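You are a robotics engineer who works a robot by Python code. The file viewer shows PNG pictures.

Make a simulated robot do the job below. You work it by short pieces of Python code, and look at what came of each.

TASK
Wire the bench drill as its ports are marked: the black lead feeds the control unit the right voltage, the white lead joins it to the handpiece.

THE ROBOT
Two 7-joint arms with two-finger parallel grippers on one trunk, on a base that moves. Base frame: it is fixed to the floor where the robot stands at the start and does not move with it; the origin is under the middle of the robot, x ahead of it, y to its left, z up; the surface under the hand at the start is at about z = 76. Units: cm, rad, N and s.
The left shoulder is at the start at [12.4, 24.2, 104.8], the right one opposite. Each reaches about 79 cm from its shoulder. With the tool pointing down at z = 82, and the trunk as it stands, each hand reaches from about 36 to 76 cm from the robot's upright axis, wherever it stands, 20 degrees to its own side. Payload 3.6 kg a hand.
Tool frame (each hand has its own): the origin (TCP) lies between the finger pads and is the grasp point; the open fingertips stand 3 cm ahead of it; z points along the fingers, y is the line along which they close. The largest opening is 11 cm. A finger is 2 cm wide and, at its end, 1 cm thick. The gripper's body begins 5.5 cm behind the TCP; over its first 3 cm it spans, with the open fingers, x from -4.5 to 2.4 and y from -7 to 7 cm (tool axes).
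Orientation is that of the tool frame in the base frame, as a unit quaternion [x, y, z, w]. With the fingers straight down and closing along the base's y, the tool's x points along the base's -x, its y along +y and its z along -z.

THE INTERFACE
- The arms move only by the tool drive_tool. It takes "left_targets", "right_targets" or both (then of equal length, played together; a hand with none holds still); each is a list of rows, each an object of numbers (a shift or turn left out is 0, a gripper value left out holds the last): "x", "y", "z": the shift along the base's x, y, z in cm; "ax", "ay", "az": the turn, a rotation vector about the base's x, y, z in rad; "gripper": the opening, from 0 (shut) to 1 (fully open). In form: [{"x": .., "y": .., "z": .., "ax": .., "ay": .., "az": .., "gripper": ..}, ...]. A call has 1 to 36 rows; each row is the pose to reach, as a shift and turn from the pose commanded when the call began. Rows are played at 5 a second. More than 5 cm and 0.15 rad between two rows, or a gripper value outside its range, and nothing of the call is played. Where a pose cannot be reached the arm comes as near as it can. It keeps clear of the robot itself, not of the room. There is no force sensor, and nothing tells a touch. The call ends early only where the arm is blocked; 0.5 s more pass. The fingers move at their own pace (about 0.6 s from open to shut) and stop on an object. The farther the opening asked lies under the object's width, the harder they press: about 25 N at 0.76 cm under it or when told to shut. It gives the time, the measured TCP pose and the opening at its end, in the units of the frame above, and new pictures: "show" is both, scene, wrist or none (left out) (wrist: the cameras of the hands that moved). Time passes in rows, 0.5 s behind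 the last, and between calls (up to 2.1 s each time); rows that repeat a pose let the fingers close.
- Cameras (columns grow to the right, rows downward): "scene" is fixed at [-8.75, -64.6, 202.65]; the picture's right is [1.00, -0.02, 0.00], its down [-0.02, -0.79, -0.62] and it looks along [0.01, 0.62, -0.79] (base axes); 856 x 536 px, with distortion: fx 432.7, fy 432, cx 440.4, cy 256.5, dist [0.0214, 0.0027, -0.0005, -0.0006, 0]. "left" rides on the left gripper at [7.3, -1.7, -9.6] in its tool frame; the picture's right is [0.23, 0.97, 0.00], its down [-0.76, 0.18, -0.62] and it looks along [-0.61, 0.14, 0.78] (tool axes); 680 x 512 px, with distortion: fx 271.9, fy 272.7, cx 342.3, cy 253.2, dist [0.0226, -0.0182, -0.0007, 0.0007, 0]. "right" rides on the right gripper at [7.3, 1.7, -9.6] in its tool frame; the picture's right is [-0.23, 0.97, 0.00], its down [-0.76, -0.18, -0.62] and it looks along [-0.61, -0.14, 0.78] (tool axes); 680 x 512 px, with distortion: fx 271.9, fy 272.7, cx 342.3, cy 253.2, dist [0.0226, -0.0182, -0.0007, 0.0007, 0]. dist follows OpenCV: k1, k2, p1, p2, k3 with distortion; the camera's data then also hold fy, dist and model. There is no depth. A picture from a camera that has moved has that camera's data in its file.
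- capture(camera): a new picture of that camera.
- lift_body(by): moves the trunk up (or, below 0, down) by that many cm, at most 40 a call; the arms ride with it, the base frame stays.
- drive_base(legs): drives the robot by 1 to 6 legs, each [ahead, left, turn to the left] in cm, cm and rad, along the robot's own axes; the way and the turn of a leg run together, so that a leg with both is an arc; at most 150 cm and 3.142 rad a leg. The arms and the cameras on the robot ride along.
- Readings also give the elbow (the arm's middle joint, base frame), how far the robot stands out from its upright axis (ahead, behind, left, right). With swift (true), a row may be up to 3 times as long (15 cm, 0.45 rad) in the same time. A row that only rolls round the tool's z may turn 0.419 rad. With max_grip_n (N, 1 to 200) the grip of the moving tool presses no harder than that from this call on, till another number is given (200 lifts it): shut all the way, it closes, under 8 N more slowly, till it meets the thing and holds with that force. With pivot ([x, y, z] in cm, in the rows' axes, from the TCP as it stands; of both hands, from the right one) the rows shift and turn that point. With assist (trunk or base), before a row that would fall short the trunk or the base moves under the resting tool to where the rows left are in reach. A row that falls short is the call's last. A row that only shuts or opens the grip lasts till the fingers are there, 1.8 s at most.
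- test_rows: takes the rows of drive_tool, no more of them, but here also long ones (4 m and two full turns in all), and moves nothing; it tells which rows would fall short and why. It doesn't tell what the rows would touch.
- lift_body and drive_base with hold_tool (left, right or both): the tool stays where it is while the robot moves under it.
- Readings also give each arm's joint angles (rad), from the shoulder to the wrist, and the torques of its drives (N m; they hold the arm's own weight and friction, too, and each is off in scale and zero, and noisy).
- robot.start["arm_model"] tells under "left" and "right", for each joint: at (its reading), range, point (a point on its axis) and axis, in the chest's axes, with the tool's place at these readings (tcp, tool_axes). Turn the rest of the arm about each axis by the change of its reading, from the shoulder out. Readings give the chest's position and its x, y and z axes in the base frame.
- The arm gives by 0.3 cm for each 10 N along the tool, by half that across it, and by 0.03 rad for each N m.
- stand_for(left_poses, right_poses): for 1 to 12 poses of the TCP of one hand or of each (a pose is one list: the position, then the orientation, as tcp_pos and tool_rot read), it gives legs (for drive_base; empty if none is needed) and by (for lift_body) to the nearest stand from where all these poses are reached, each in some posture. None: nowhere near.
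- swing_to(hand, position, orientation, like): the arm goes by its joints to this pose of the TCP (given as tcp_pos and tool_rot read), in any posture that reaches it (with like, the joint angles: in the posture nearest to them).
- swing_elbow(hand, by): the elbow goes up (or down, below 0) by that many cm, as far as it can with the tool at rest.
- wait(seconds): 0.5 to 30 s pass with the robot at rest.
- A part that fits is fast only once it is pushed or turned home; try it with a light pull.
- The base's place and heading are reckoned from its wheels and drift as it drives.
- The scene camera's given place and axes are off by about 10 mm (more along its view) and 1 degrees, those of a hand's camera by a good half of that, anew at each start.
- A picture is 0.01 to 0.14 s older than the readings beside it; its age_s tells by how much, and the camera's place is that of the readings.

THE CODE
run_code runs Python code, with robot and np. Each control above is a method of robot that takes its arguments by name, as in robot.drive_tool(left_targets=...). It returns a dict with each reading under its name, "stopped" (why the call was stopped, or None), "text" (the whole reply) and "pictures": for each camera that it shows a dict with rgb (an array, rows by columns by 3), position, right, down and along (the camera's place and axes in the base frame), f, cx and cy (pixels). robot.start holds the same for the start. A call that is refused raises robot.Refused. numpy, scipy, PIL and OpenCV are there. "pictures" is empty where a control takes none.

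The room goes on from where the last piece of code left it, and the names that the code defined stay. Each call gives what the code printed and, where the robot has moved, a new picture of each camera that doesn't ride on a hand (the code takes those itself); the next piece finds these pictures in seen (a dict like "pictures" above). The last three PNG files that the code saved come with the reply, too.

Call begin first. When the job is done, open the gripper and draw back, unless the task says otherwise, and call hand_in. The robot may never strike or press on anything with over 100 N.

Request:
begin()

```text
The code runs in /workdir/runs/start0.
time_s: 0.0
left_tcp_pos: [40.57, 38.92, 106.03]
left_tool_rot: [0.001, 1.0, 0.001, 0.001]
left_opening: 10.99
left_joint angles: [0.408, 2.251, 0.127, 1.99, 2.861, -1.822, 0.974]
left_joint torques: [6.65, 8.58, 5.09, -4.22, 0.07, -0.09, 0.0]
left_elbow: [12.97, 48.36, 124.85]
right_tcp_pos: [43.58, 1.73, 104.29]
right_tool_rot: [0.0, 1.0, 0.0, 0.0]
right_opening: 10.99
right_joint angles: [2.457, 0.178, -1.632, 1.676, -1.597, 1.899, -2.274]
right_joint torques: [13.28, 2.64, 5.55, -2.91, 0.01, 0.01, 0.03]
right_elbow: [38.51, -26.78, 122.12]
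trunk travel left (down, up): [-16.7, 59.6]
robot x, y, heading: [0.22, -0.19, 0.001]
stands out: [49.5, 27.0, 55.9, 32.1]
chest position: [10.54, -0.0, 105.27]
chest axes: [[0.9565, -0.0001, -0.2916], [0.0, 1.0, -0.0002], [0.2916, 0.0002, 0.9565]]
at 0 s; pictures: scene
```

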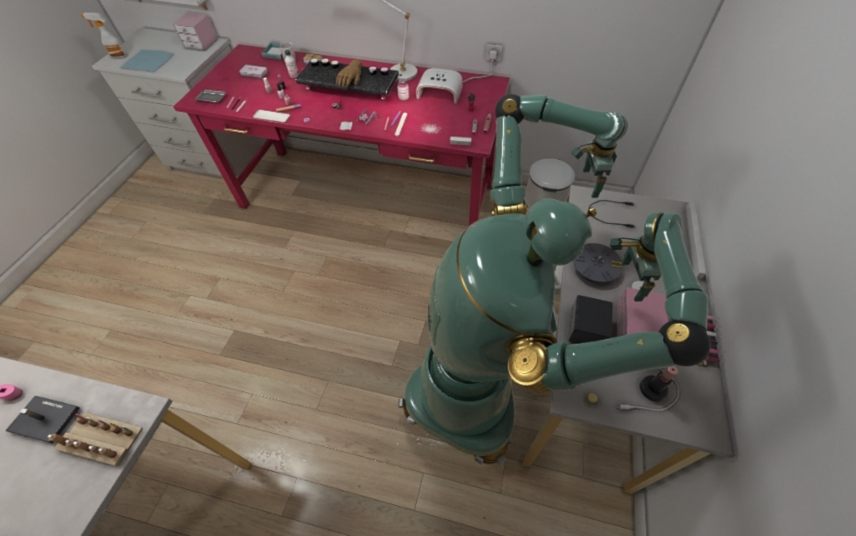

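```python
from PIL import Image
import cv2
def save(p,name,scale=1):
    im=Image.fromarray(p['rgb'])
    if scale!=1: im=im.resize((int(im.width*scale),int(im.height*scale)),Image.LANCZOS)
    im.save(name)
s=robot.start['pictures']['scene']
print(s.keys())
Image.fromarray(s['rgb']).crop((520,150,780,480)).resize((1040,1320),Image.LANCZOS).save('sc.png')
L=robot.capture(camera='left'); R=robot.capture(camera='right')
print(L.keys(), L['text'])
save(L['pictures']['left'],'l.png',1.5); save(R['pictures']['right'],'r.png',1.5)
print({k:v for k,v in R['pictures']['right'].items() if k!='rgb'})
print(robot.start.keys()); print(robot.start['arm_model'])
```

```text
dict_keys(['position', 'right', 'down', 'along', 'f', 'cx', 'cy', 'fy', 'dist', 'model', 'age_s', 'rgb'])
dict_keys(['stopped', 'text', 'taken', 'pictures']) taken
{'position': array([ 36.34,   3.4 , 113.91]), 'right': array([ 2.279e-01,  9.737e-01, -5.000e-04]), 'down': array([ 0.7624, -0.1781,  0.6221]), 'along': array([ 0.6056, -0.1422, -0.7829]), 'f': 271.9, 'cx': 342.3, 'cy': 253.2, 'fy': 272.7, 'dist': array([ 0.0226, -0.0182, -0.0007,  0.0007,  0.    ]), 'model': 'radial', 'age_s': 0.024}
dict_keys(['stopped', 'text', 'time_s', 'left_tcp_pos', 'left_tool_rot', 'left_opening', 'left_joint angles', 'left_joint torques', 'left_elbow', 'right_tcp_pos', 'right_tool_rot', 'right_opening', 'right_joint angles', 'right_joint torques', 'right_elbow', 'trunk travel left (down, up)', 'robot x, y, heading', 'stands out', 'chest position', 'chest axes', 'pictures', 'arm_model'])
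{'left': {'at': [0.40841, 2.25095, 0.12776, 1.98968, 2.8599, -1.8223, 0.97442], 'range': [[-1.15192, 2.96706], [-0.40143, 2.56563], [-2.56563, 2.56563], [0.03491, 2.51327], [-2.86234, 2.86234], [-2.86234, 2.86234], [-3.00197, 3.00197]], 'point': [[1.93, 17.35, 0.02], [1.93, 24.15, 0.02], [-0.41, 31.43, 5.42], [-3.34, 48.17, 19.44], [5.3, 46.56, 23.48], [22.87, 38.93, 27.56], [24.48, 38.94, 22.3]], 'axis': [[0.0001, -1.0, -0.0002], [0.9175, 0.0, 0.3977], [0.2502, -0.7774, -0.5772], [0.4235, 0.6239, -0.6568], [-0.8971, 0.3894, -0.2086], [-0.8312, -0.4873, 0.2675], [-0.2935, -0.0009, 0.956]], 'slides': [False, False, False, False, False, False, False], 'tcp': [28.44, 38.95, 9.4], 'tool_axes': [[-0.956, -0.0008, -0.2935], [-0.001, 1.0, 0.0006], [0.2935, 0.0009, -0.956]]}, 'right': {'at': [2.45742, 0.17785, -1.63153, 1.67517, -1.5968, 1.89805, -2.27451], 'range': [[-1.15192, 2.96706], [-0.40143, 2.56563], [-2.56563, 2.56563], [0.03491, 2.51327], [-2.86234, 2.86234], [-2.86234, 2.86234], [-3.00197, 3.00197]], 'point': [[1.93, -17.39, 0.01], [1.93, -24.19, 0.01], [7.75, -25.85, 7.15], [21.79, -26.85, 24.1], [24.5, -17.89, 26.52], [26.31, 1.61, 26.88], [27.92, 1.61, 21.62]], 'axis': [[0.0001, -1.0, -0.0002], [0.7753, 0.0001, -0.6316], [0.6216, -0.177, 0.763], [-0.7671, 0.0595, 0.6388], [0.0928, 0.9955, 0.0187], [-0.4858, 0.5603, -0.6709], [0.2914, -0.0001, -0.9566]], 'slides': [False, False, False, False, False, False, False], 'tcp': [31.85, 1.61, 8.71], 'tool_axes': [[-0.9566, 0.0, -0.2914], [0.0001, 1.0, -0.0001], [0.2914, -0.0001, -0.9566]]}}
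at 0 s; pictures: sc.png, l.png, r.png
```

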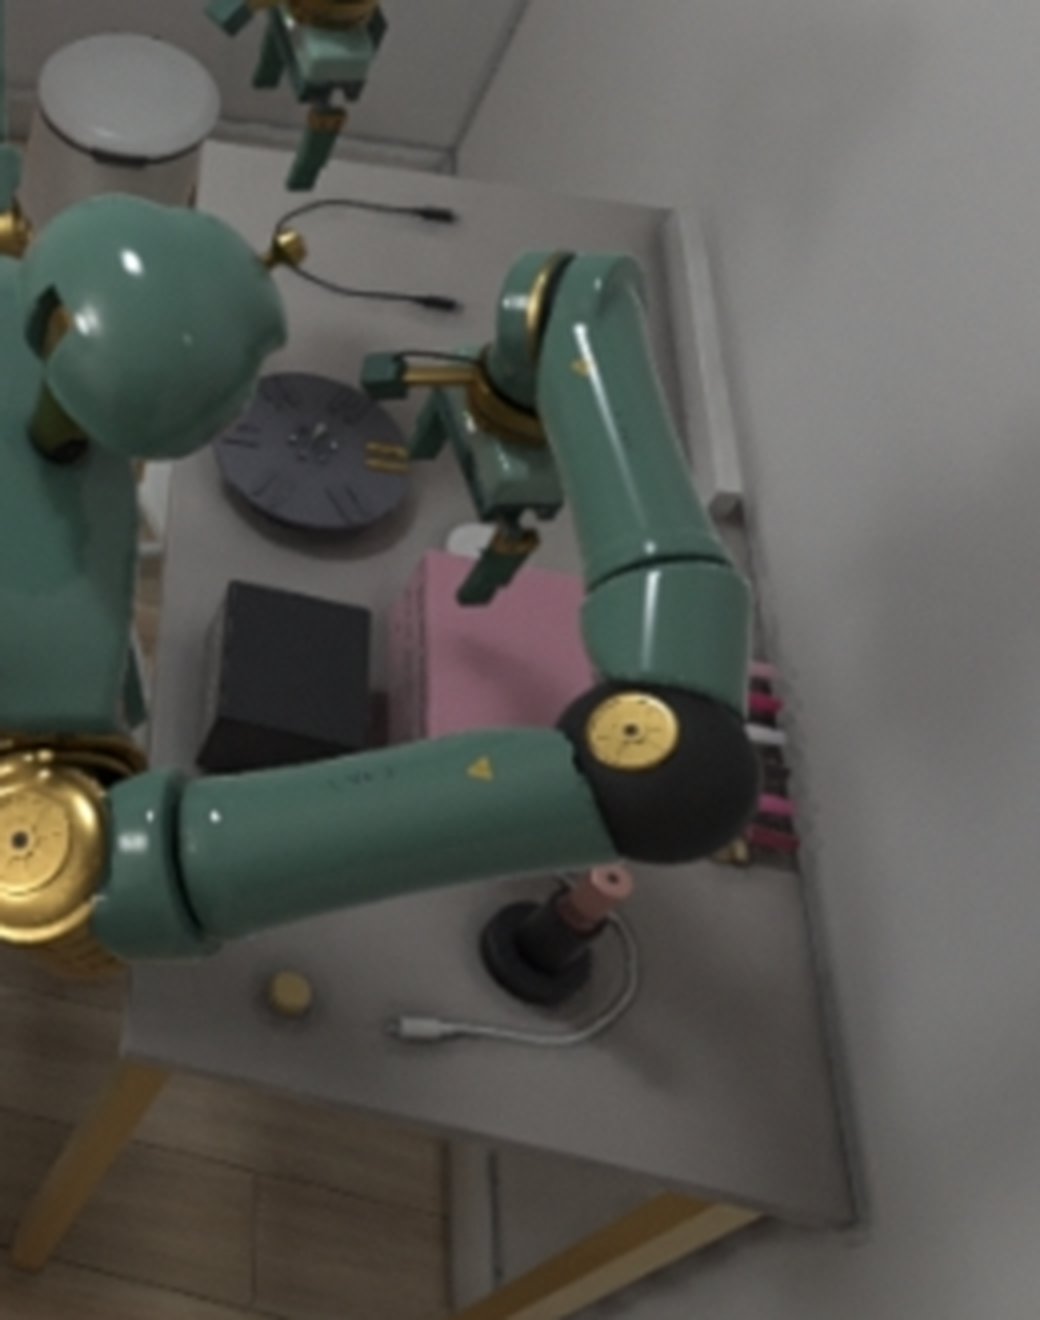

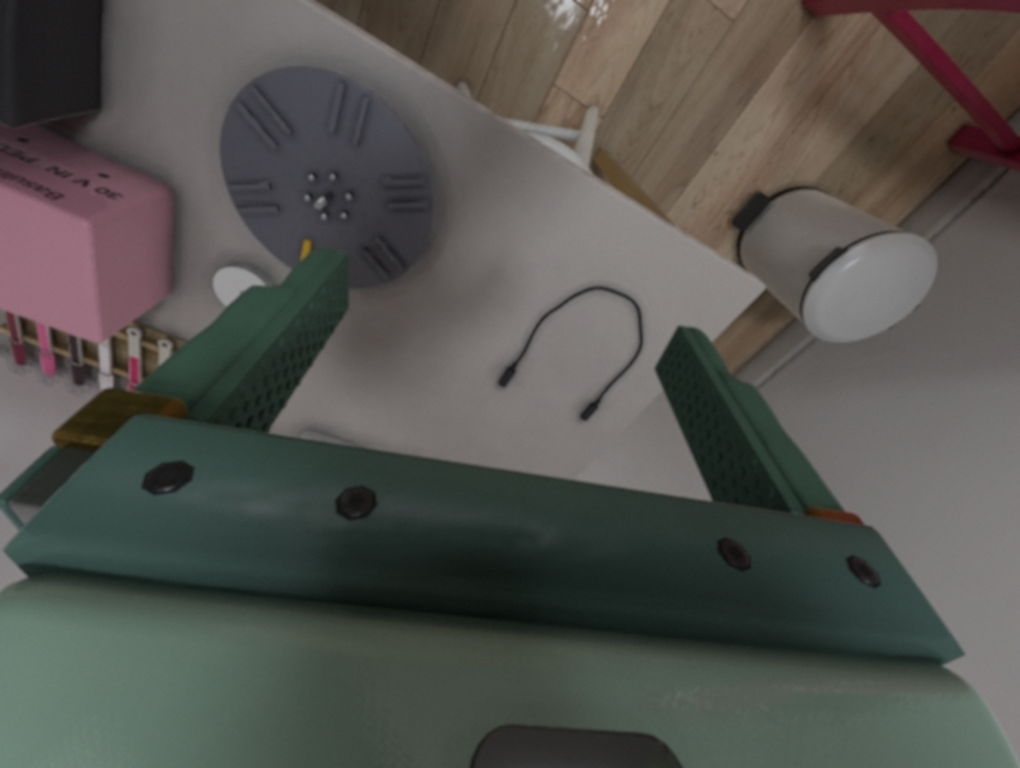

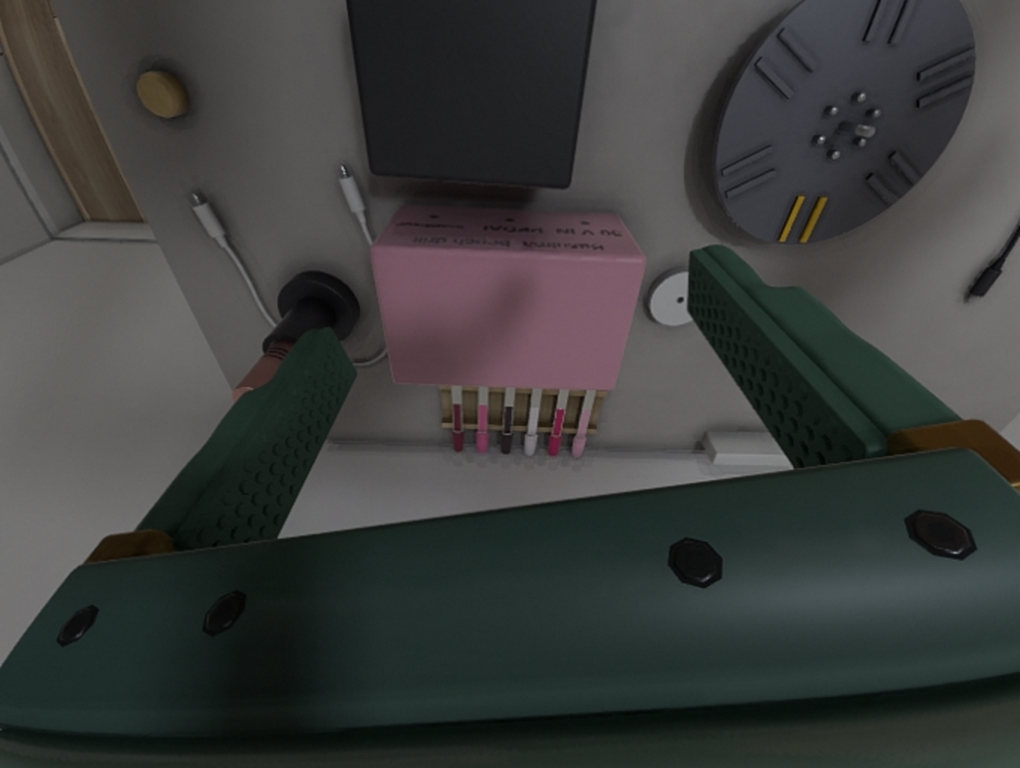

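```python
from scipy.spatial.transform import Rotation as Rot
np.set_printoptions(precision=3,suppress=True)
def KD(p): return np.array([[p['f'],0,p['cx']],[0,p['fy'],p['cy']],[0,0,1.]]), np.array(p['dist'],float)
def CR(p):
    M=np.array([p['right'],p['down'],p['along']],float)
    u,s,vt=np.linalg.svd(M); return u@vt
def ray(p,u,v):
    K,D=KD(p); n=cv2.undistortPoints(np.array([[[u,v]]],float),K,D)[0,0]
    d=CR(p).T@np.array([n[0],n[1],1.]); return np.array(p['position'],float), d/np.linalg.norm(d)
def onz(p,u,v,z):
    o,d=ray(p,u,v); return o+d*(z-o[2])/d[2]
def onplane(p,u,v,p0,n):
    o,d=ray(p,u,v); return o+d*np.dot(np.array(p0)-o,n)/np.dot(d,n)
def proj(p,X):
    K,D=KD(p); X=np.array(X,float).reshape(-1,3)
    c=(X-p['position'])@CR(p).T
    x=c[:,0]/c[:,2]; y=c[:,1]/c[:,2]; r2=x*x+y*y
    k=1+D[0]*r2+D[1]*r2*r2
    xd=x*k+2*D[2]*x*y+D[3]*(r2+2*x*x); yd=y*k+D[2]*(r2+2*y*y)+2*D[3]*x*y
    out=np.stack([K[0,0]*xd+K[0,2],K[1,1]*yd+K[1,2]],1)
    out[(c[:,2]<=0)|(r2>3.5)]=-1e4
    return out
def tri(obs):
    A=np.zeros((3,3));b=np.zeros(3);rs=[]
    for p,u,v in obs:
        o,d=ray(p,u,v);M=np.eye(3)-np.outer(d,d);A+=M;b+=M@o;rs.append((o,M))
    X=np.linalg.solve(A,b); return X,[round(float(np.linalg.norm(M@(X-o))),2) for o,M in rs]
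def ortho(p,z,xr,yr,res=12,name=None,gain=1.5):
    # picture up = +x, picture right = -y
    xs=np.arange(xr[1],xr[0],-1/res); ys=np.arange(yr[1],yr[0],-1/res)
    Xg,Yg=np.meshgrid(xs,ys,indexing='ij')
    uv=proj(p,np.stack([Xg.ravel(),Yg.ravel(),np.full(Xg.size,z)],1)).astype(np.float32)
    im=cv2.remap(p['rgb'],uv[:,0].reshape(Xg.shape),uv[:,1].reshape(Xg.shape),cv2.INTER_CUBIC)
    im=np.clip(im*float(gain),0,255).astype(np.uint8)
    st=10 if xr[1]-xr[0]>25 else 2
    for x in range(int(np.ceil(xr[0]/st))*st,int(xr[1])+1,st):
        r=int((xr[1]-x)*res); cv2.line(im,(0,r),(15,r),(255,255,0),1); cv2.putText(im,str(x),(16,r+4),0,0.45,(255,255,0),1)
    for y in range(int(np.ceil(yr[0]/st))*st,int(yr[1])+1,st):
        c=int((yr[1]-y)*res); cv2.line(im,(c,0),(c,15),(255,255,0),1); cv2.putText(im,str(y),(c-8,28),0,0.45,(255,255,0),1)
    if name: Image.fromarray(im).save(name)
    return im
def crop(p,box,name,sc=4,gain=1.0,gamma=1.0,rot=0,ticks=True):
    a=p['rgb'][box[1]:box[3],box[0]:box[2]].astype(float)
    a=np.clip(255*(np.clip(a*gain/255,0,1))**gamma,0,255).astype(np.uint8)
    a=cv2.resize(a,None,fx=sc,fy=sc,interpolation=cv2.INTER_CUBIC)
    if rot: a=np.ascontiguousarray(np.rot90(a,rot))
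    elif ticks:
        st=10 if (box[2]-box[0])<=160 else 20 if (box[2]-box[0])<=360 else 50
        for u in range(-(-box[0]//st)*st,box[2],st):
            c=int((u-box[0]+.5)*sc); cv2.line(a,(c,0),(c,8),(255,255,0),1); cv2.putText(a,str(u),(c-12,20),0,0.38,(255,255,0),1)
        for v in range(-(-box[1]//st)*st,box[3],st):
            c=int((v-box[1]+.5)*sc); cv2.line(a,(0,c),(8,c),(255,255,0),1); cv2.putText(a,str(v),(10,c+4),0,0.38,(255,255,0),1)
    Image.fromarray(a).save(name)
L0=L['pictures']['left'];R0=R['pictures']['right']
ortho(R0,76,(20,90),(-50,50),10,'a.png');ortho(L0,76,(20,90),(-30,70),10,'b.png')
crop(R0,(220,90,460,280),'c.png',5,2,rot=2)
```

```text
at 0 s; pictures: a.png, b.png, c.png
```

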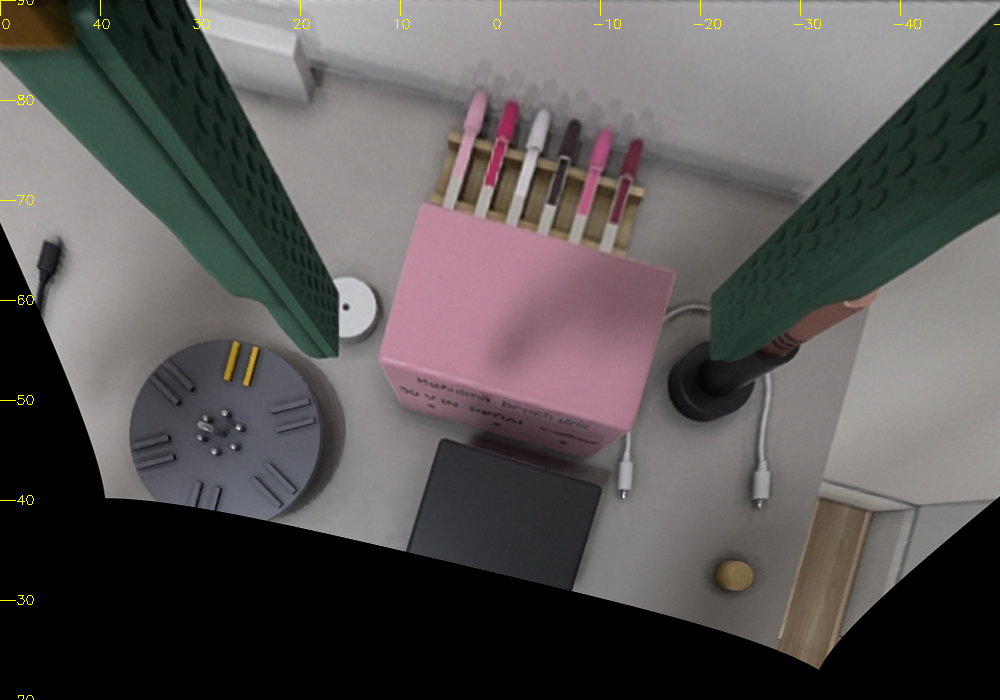

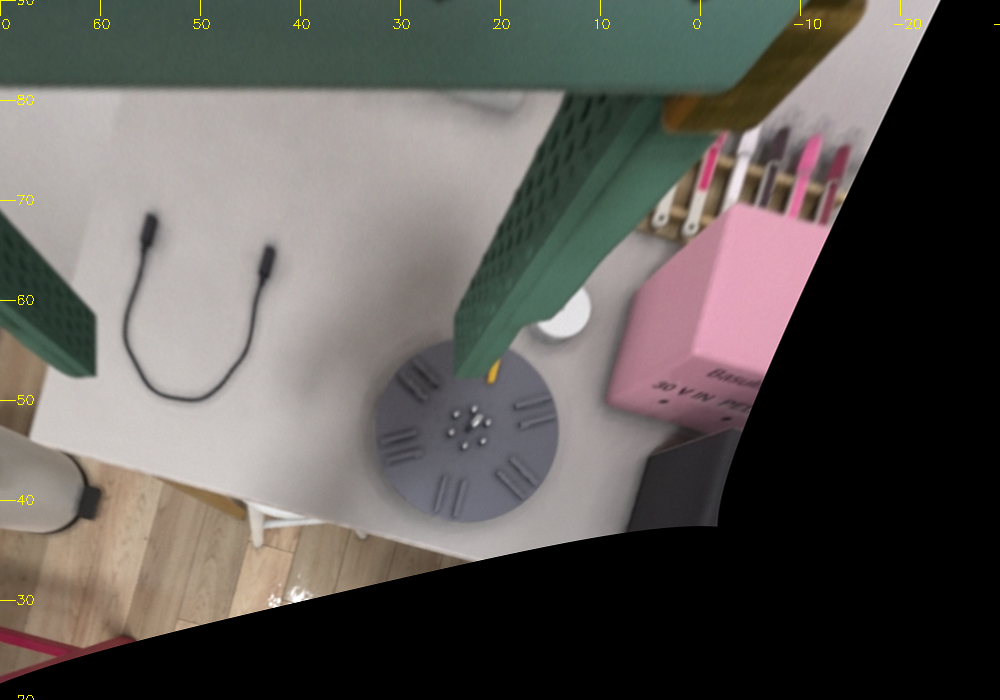

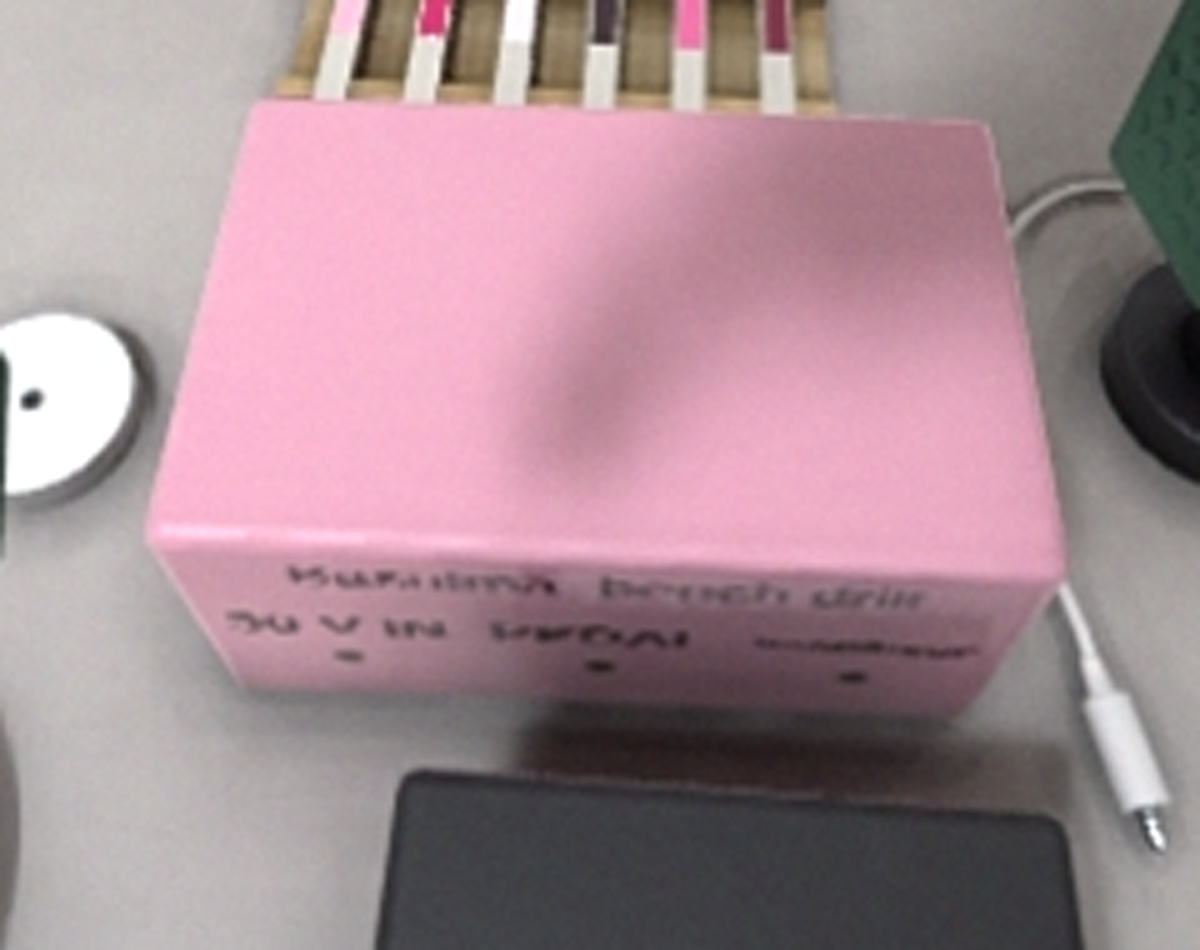

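```python
ST={'r':robot.start}
def upd(r):
    if 'left_tcp_pos' in r: ST['r']=r
    if r.get('stopped'): print('STOPPED:',r['stopped'])
    return r
def pose(h):
    r=ST['r']; return np.array(r[h+'_tcp_pos'],float), Rot.from_quat(r[h+'_tool_rot'])
def rows_to(h,wps,step=3.0,astep=0.12,start=None):
    # wps: list of (pos,Rot,grip); deltas from the measured pose
    p0,R0_=start if start is not None else pose(h); rows=[]; pp,Rp=p0,R0_
    for w in wps:
        p,Rw=w[0],w[1]; g=w[2] if len(w)>2 else None
        p=pp if p is None else np.array(p,float); Rw=Rp if Rw is None else Rw
        dv=(Rw*Rp.inv()).as_rotvec()
        n=max(1,int(np.ceil(max(np.linalg.norm(p-pp)/step,np.linalg.norm(dv)/astep))))
        for i in range(1,n+1):
            t=i/n; pi=pp+(p-pp)*t; Ri=Rot.from_rotvec(dv*t)*Rp
            a=(Ri*R0_.inv()).as_rotvec(); d=pi-p0
            row=dict(x=d[0],y=d[1],z=d[2],ax=a[0],ay=a[1],az=a[2]); row={k:float(v) for k,v in row.items()}
            if g is not None: row['gripper']=float(g)
            rows.append(row)
        pp,Rp=p,Rw
    return rows
def go(h,pos=None,Rw=None,g=None,step=3.0,astep=0.12,hold=1,**kw):
    rows=rows_to(h,[(pos,Rw,g)],step,astep); rows+= [rows[-1]]*hold
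    assert len(rows)<=36,len(rows)
    r=upd(robot.drive_tool(**{h+'_targets':rows},**kw)); return r
def test(h,wps):
    rows=rows_to(h,wps,10,0.4); return robot.test_rows(**{h+'_targets':rows})['text']
def cap(h): return robot.capture(camera=h)['pictures'][h]
def stat(h):
    r=ST['r']; p,Rw=pose(h); M=Rw.as_matrix()
    print(h,'p',p,'x',M[:,0],'y',M[:,1],'z',M[:,2],'open',r[h+'_opening'],'\n  q',r[h+'_joint angles'],'tq',r[h+'_joint torques'],'elb',r[h+'_elbow'],'base',r['robot x, y, heading'],'chest',r['chest position'])
def Rzx(z,x):
    z=np.array(z,float);z/=np.linalg.norm(z);x=np.array(x,float);x-=z*(x@z);x/=np.linalg.norm(x)
    return Rot.from_matrix(np.stack([x,np.cross(z,x),z],1))
DOWN=Rzx([0,0,-1],[-1,0,0])
def Rz(deg): return Rot.from_euler('z',deg,degrees=True)
go('right',[42,-16,105],DOWN); R1=cap('right'); stat('right')
r=upd(robot.drive_base(legs=[[-25,0,0]])); print(r['text'])
R2=cap('right')
crop(R1,(0,0,680,400),'a.png',2,1.8,rot=2);crop(R2,(0,0,680,400),'b.png',2,1.8,rot=2)
```

```text
right p [ 42.1  -15.94 105.  ] x [-1.  0.  0.] y [0. 1. 0.] z [ 0.  0. -1.] open 10.99 
  q [2.555, 0.735, -1.705, 2.046, -1.634, 2.009, -2.512] tq [11.53, -2.63, 4.82, -3.29, 0.01, 0.1, 0.01] elb [31.73, -42.99, 120.58] base [0.22, -0.19, 0.001] chest [10.53, -0.02, 105.27]
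time_s: 3.8
left_tcp_pos: [16.0, 39.21, 105.97]
left_tool_rot: [0.002, 1.0, 0.001, 0.0]
left_opening: 10.99
left_joint angles: [0.408, 2.25, 0.127, 1.988, 2.861, -1.822, 0.974]
left_joint torques: [6.53, 8.96, 5.27, -4.54, 0.16, -0.19, -0.02]
left_elbow: [-11.57, 48.51, 124.77]
right_tcp_pos: [17.39, -15.87, 105.01]
right_tool_rot: [0.001, 1.0, 0.0, 0.0]
right_opening: 10.99
right_joint angles: [2.555, 0.733, -1.705, 2.046, -1.635, 2.009, -2.512]
right_joint torques: [12.25, -2.55, 5.26, -3.29, 0.11, 0.13, -0.04]
right_elbow: [7.23, -42.97, 120.55]
trunk travel left (down, up): [-16.7, 59.6]
robot x, y, heading: [-24.82, 0.41, -0.002]
stands out: [48.0, 27.3, 55.9, 49.4]
chest position: [-14.1, 0.27, 105.34]
chest axes: [[0.9562, -0.0022, -0.2927], [0.0023, 1.0, -0.0001], [0.2927, -0.0006, 0.9562]]
at 4 s; pictures: scene, a.png, b.png
```

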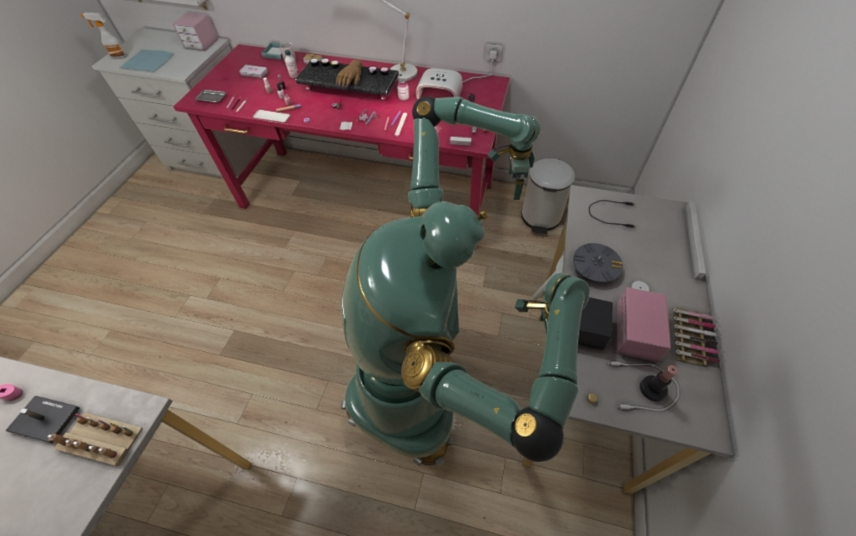

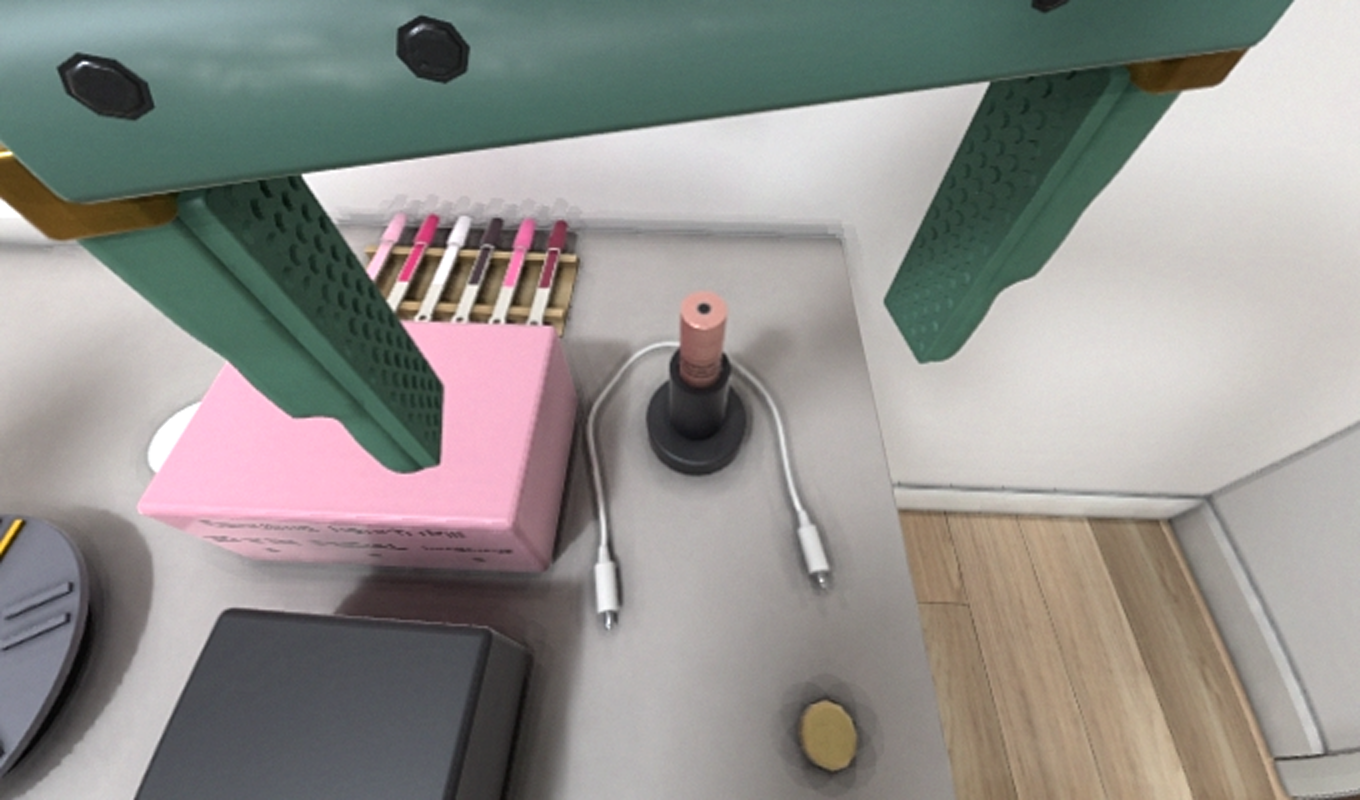

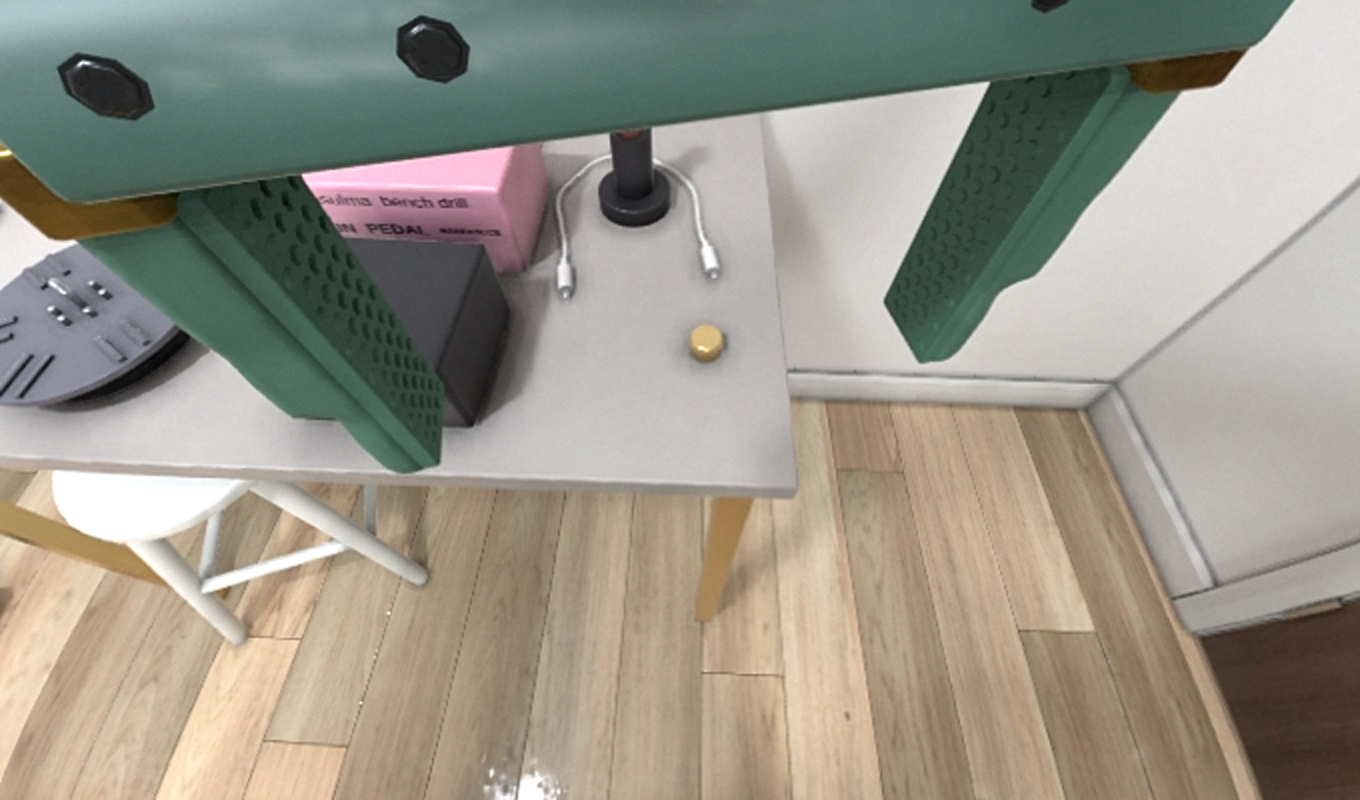

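```python
go('right',[17,2,95],DOWN); R3=cap('right'); stat('right')
crop(R3,(0,0,680,400),'a.png',2,1.8,rot=2)
go('right',[17,20,95],DOWN); R4=cap('right'); stat('right')
crop(R4,(0,0,680,400),'b.png',2,1.8,rot=2)
```

```text
right p [16.87  2.16 94.9 ] x [-1.     0.002  0.   ] y [0.002 1.    0.   ] z [ 0.  0. -1.] open 10.99 
  q [2.269, 0.178, -1.669, 1.878, -1.724, 1.724, -2.016] tq [14.09, 1.98, 6.01, -1.78, 0.08, 0.05, 0.03] elb [16.35, -26.75, 117.03] base [-24.78, 0.41, -0.002] chest [-14.14, 0.28, 105.37]
right p [16.96 19.7  95.14] x [-1.     0.002  0.002] y [ 0.002  1.    -0.002] z [-0.002 -0.002 -1.   ] open 10.99 
  q [2.229, -0.412, -1.641, 1.148, -1.756, 1.838, -2.183] tq [12.47, 4.6, 5.58, -1.96, -0.06, -0.09, 0.02] elb [13.28, -9.22, 114.81] base [-24.78, 0.41, -0.002] chest [-14.15, 0.28, 105.69]
at 8 s; pictures: scene, a.png, b.png
```

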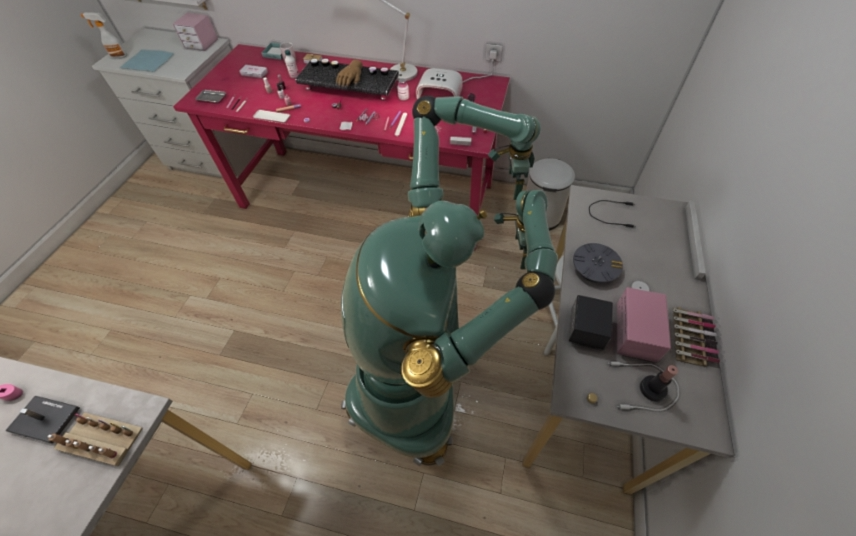

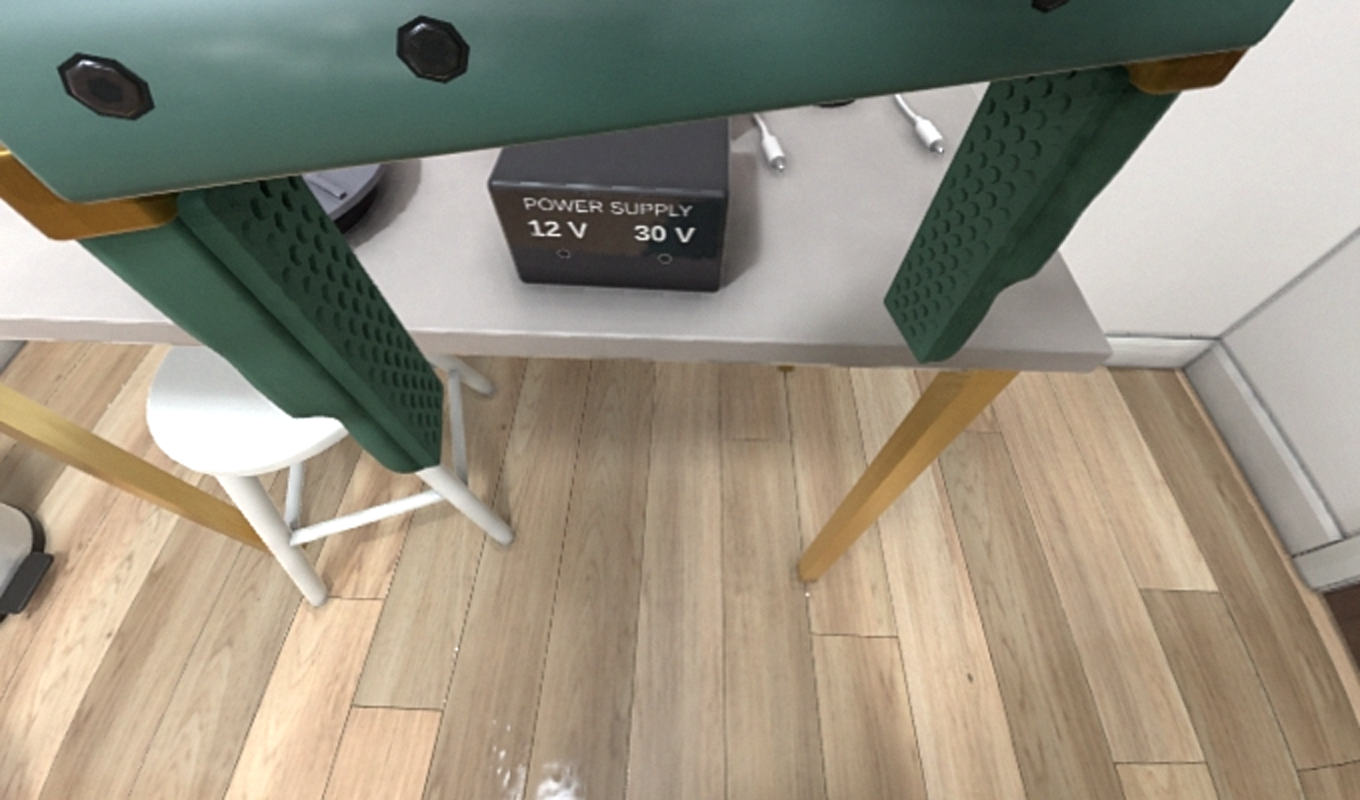

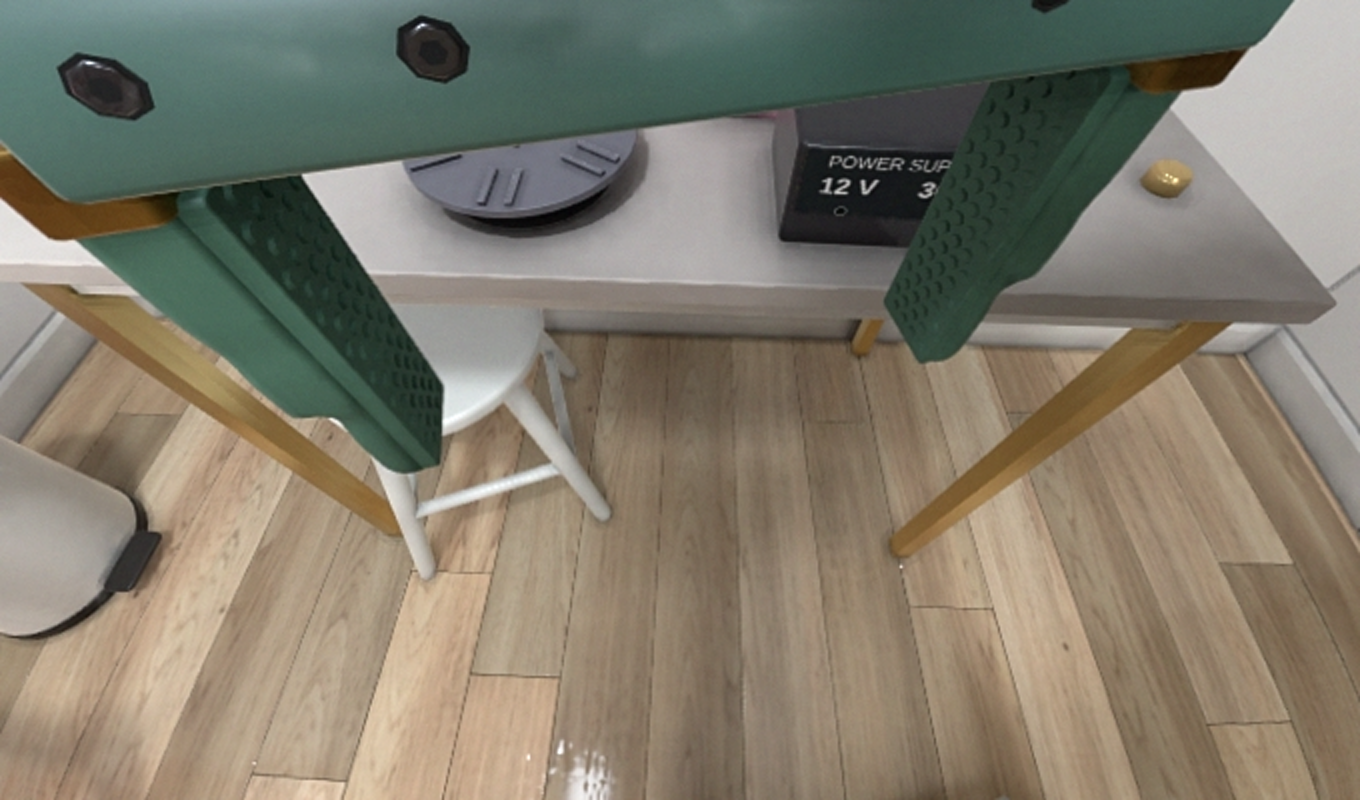

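```python
crop(R0,(230,90,450,270),'a.png',5,2)
crop(R1,(240,50,630,270),'b.png',3,2)
crop(R3,(290,240,450,350),'c.png',7,2)
```

```text
at 8 s; pictures: a.png, b.png, c.png
```

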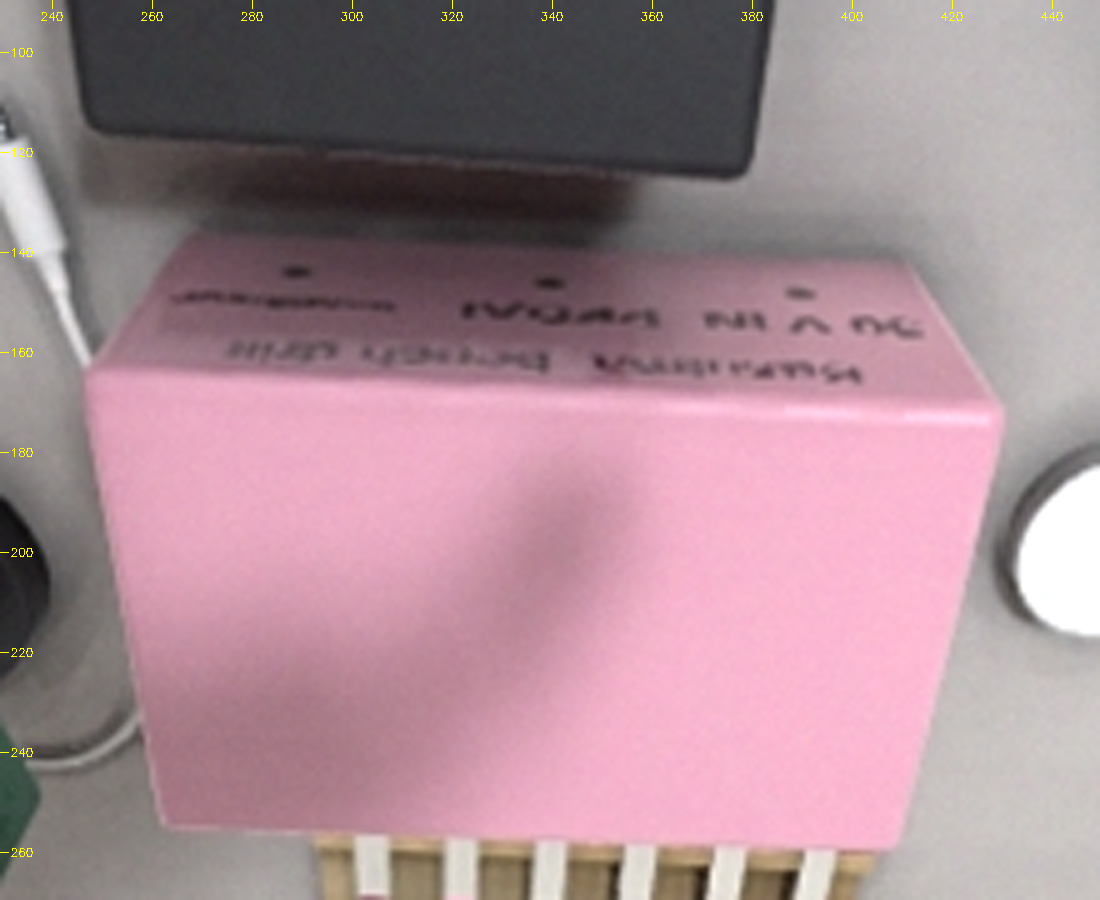

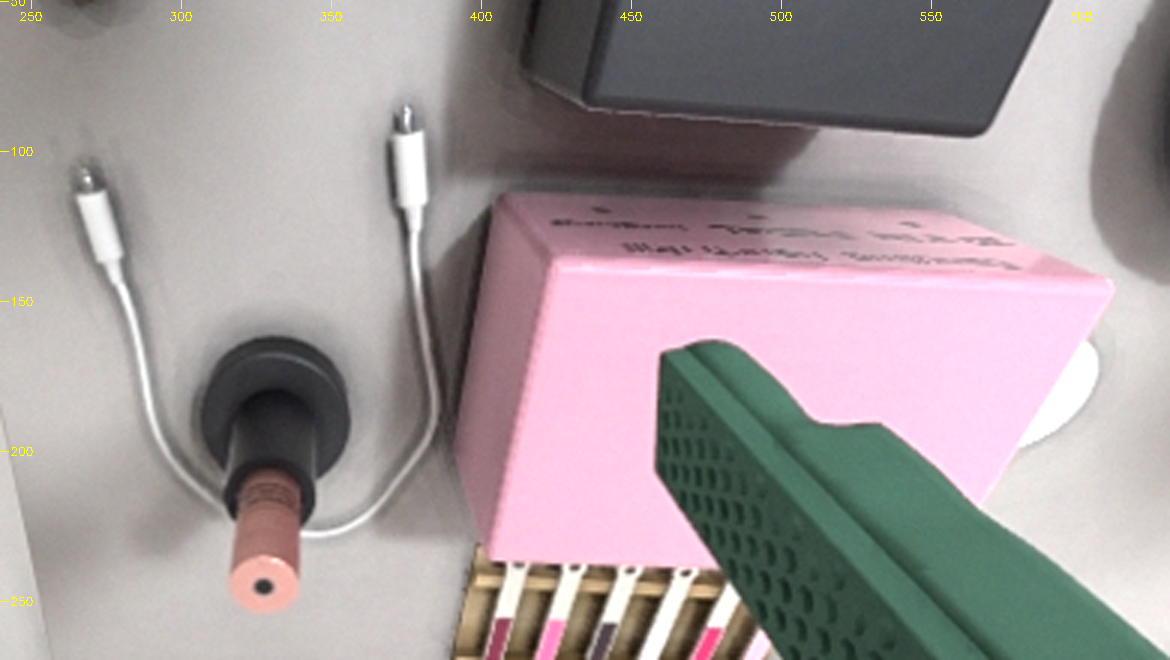

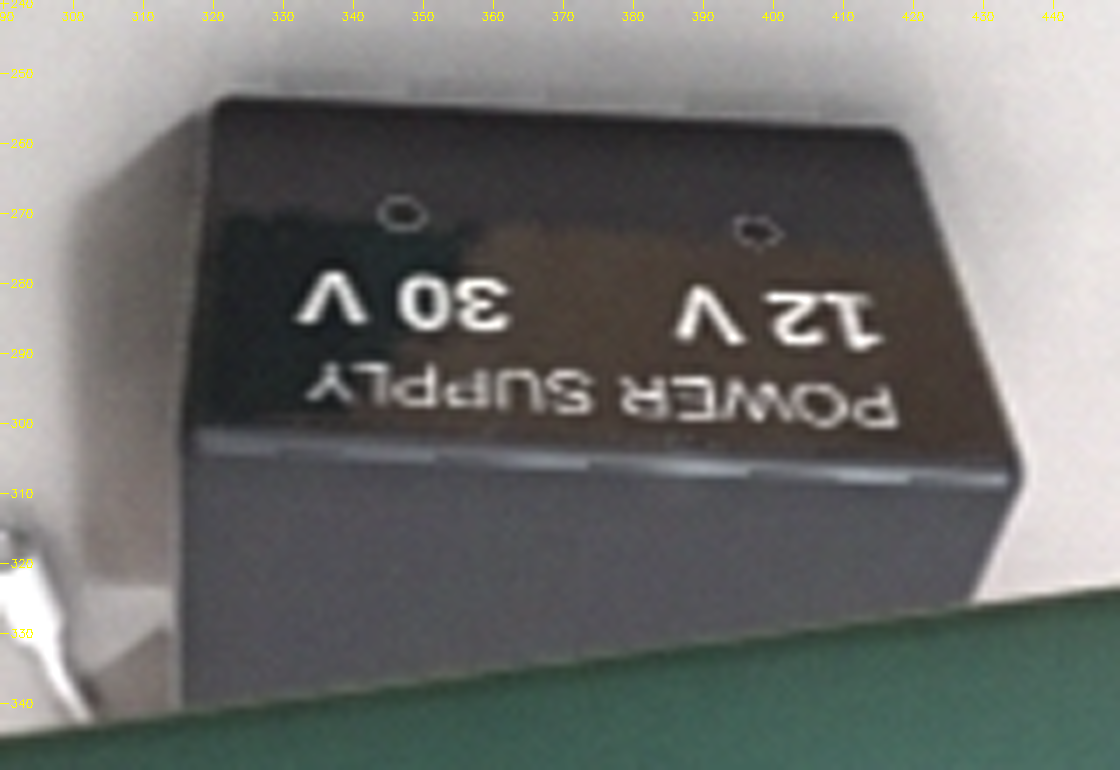

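```python
print('port HP',tri([(R0,289,144),(R1,440,119.5)]))
print('port PED',tri([(R0,339.5,146),(R1,492,122)]))
print('port IN',tri([(R0,389.5,148),(R1,543,124.5)]))
print('pink top FR',tri([(R0,247,164),(R1,425,137)]))
print('pink top FL',tri([(R0,430,171),(R1,610,143)]))
print('pink top BR',tri([(R0,262,255),(R1,403,236)]))
print('pink bot FR',tri([(R0,268,137),(R1,406,114)]))
print('black top BR',tri([(R0,247,116),(R1,434,85)]))
print('black top BL',tri([(R0,379,125),(R1,569,95)]))
print('black bottom BR',onz(R1,413,74,76))
print('black bottom F',onz(R3,320,253,76),onz(R3,419,258,76))
print('white tip1',tri([(R0,229,110),(R1,375,85)]), 'tip2',tri([(R0,130,128),(R1,267,105)]))
for u,v in [(375,85),(376,93),(377,117),(378,128),(267,105),(270,113),(275,137),(279,145)]: print(onz(R1,u,v,76.6))
a=onz(R3,320,253,76);b=onz(R3,419,258,76);n=np.cross(b-a,[0,0,1])
for u,v in [(347,270),(397.7,272.6),(316,302),(435,308)]: print(onplane(R3,u,v,a,n))
for z in (88,90,92,94): print(onz(R1,327,245,z))
print(onz(R1,331,186,77))
s=seen['scene']; crop(s,(540,170,750,460),'a.png',4,1.6)
```

```text
port HP (array([44.776, -5.087, 80.497]), [0.1, 0.1])
port PED (array([46.38 ,  0.704, 80.533]), [0.13, 0.13])
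port IN (array([48.   ,  6.48 , 80.504]), [0.14, 0.14])
pink top FR (array([44.097, -8.24 , 86.946]), [0.15, 0.15])
pink top FL (array([49.085,  9.713, 86.555]), [0.04, 0.04])
pink top BR (array([ 55.071, -11.38 ,  87.252]), [0.1, 0.1])
pink bot FR (array([44.174, -8.281, 77.087]), [0.08, 0.08])
black top BR (array([40.263, -6.891, 85.291]), [0.12, 0.12])
black top BL (array([43.876,  5.289, 85.485]), [0.13, 0.13])
black bottom BR [40.403 -6.952 76.   ]
black bottom F [30.856 -4.284 76.   ] [34.711  8.506 76.   ]
white tip1 (array([ 40.195, -11.587,  77.289]), [0.09, 0.09]) tip2 (array([ 39.244, -24.724,  77.255]), [0.12, 0.12])
[ 40.387 -11.545  76.6  ]
[ 41.231 -11.552  76.6  ]
[ 43.873 -11.822  76.6  ]
[ 45.192 -11.887  76.6  ]
[ 39.439 -24.922  76.6  ]
[ 40.359 -24.907  76.6  ]
[ 43.192 -25.378  76.6  ]
[ 44.275 -25.24   76.6  ]
[31.89  -0.853 79.118]
[33.733  5.261 79.141]
[30.897 -4.147 84.547]
[34.675  8.387 84.637]
[ 53.878 -20.596  88.   ]
[ 52.455 -20.121  90.   ]
[ 51.033 -19.646  92.   ]
[ 49.611 -19.171  94.   ]
[ 51.386 -19.812  77.   ]
at 8 s; pictures: a.png
```

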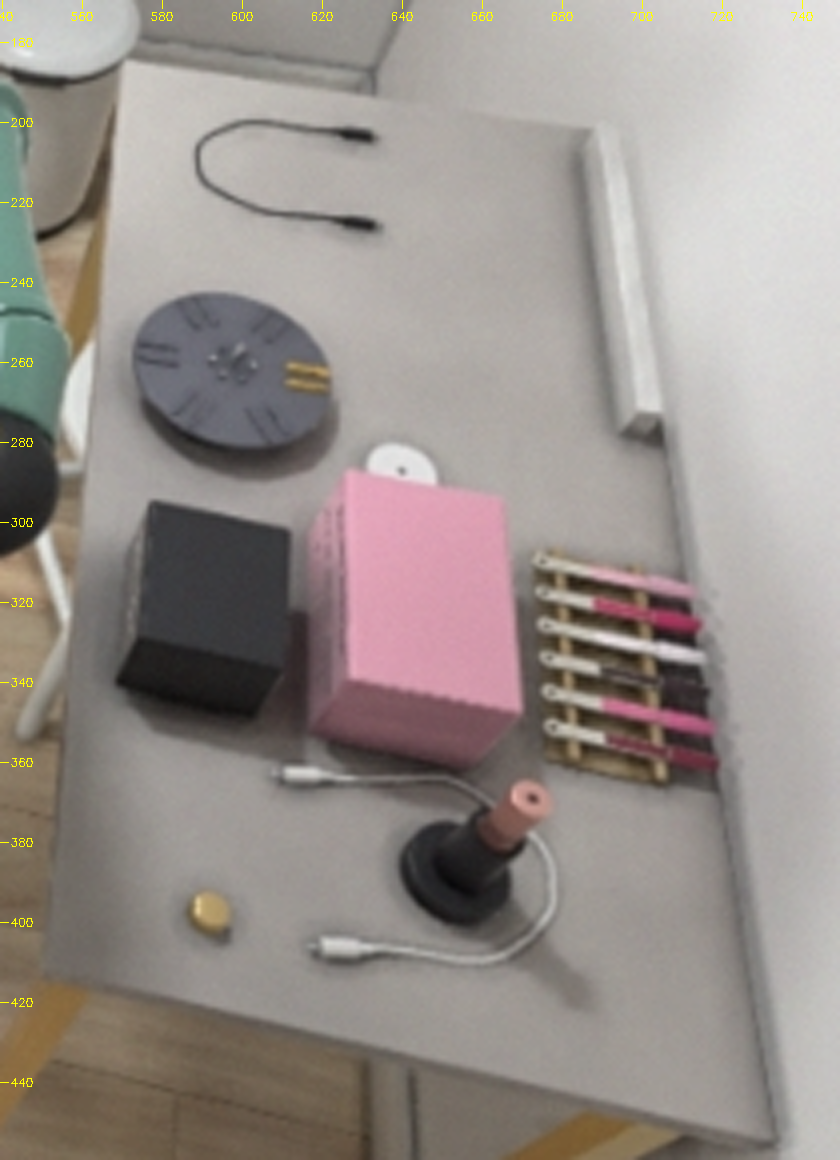

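```python
TH=-15.5
RT=Rz(TH)
def W(u,v,z): return RT.apply([u,v,z])
def T(p): return RT.inv().apply(p)
print('edge',T(onz(R3,370,233.5,76.5)),T(onz(R3,200,226,76.5)))
go('right',[20,-12,105],DOWN)
b=np.array(ST['r']['robot x, y, heading']); tgt=W(-15,10,0); d=tgt[:2]-b[:2]
print(d)
r=upd(robot.drive_base(legs=[[0,0,float(np.radians(TH)-b[2])]]))
b=np.array(ST['r']['robot x, y, heading']); d=Rot.from_euler('z',-b[2]).apply([*(tgt[:2]-b[:2]),0]); print(d)
r=upd(robot.drive_base(legs=[[float(d[0]),float(d[1]),0]])); print(r['text'])
print(T(pose('left')[0]),T(pose('right')[0]))
```

```text
edge [27.135 10.388 76.5  ] [ 26.926 -10.35   76.5  ]
[12.998 13.235]
[ 8.939 16.142  0.   ]
time_s: 14.6
left_tcp_pos: [37.61, 40.21, 105.9]
left_tool_rot: [0.132, 0.991, -0.001, 0.0]
left_opening: 10.99
left_joint angles: [0.401, 2.248, 0.127, 1.99, 2.855, -1.819, 0.974]
left_joint torques: [6.72, 8.66, 5.12, -4.2, 0.12, -0.16, 0.01]
left_elbow: [13.53, 56.61, 124.89]
right_tcp_pos: [28.12, -9.85, 105.09]
right_tool_rot: [0.129, 0.992, 0.0, 0.0]
right_opening: 10.99
right_joint angles: [2.457, 0.59, -1.639, 1.911, -1.696, 2.033, -2.503]
right_joint torques: [12.73, -0.47, 5.49, -3.01, 0.04, 0.07, -0.01]
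right_elbow: [11.83, -33.71, 120.05]
trunk travel left (down, up): [-16.9, 59.5]
robot x, y, heading: [-11.94, 13.19, -0.269]
stands out: [50.5, 30.5, 56.0, 45.2]
chest position: [-1.62, 10.66, 105.56]
chest axes: [[0.9232, -0.2522, -0.2901], [0.2635, 0.9647, -0.0003], [0.2799, -0.0762, 0.957]]
[ 25.496  48.798 105.9  ] [ 29.73   -1.977 105.09 ]
at 15 s; pictures: scene
```

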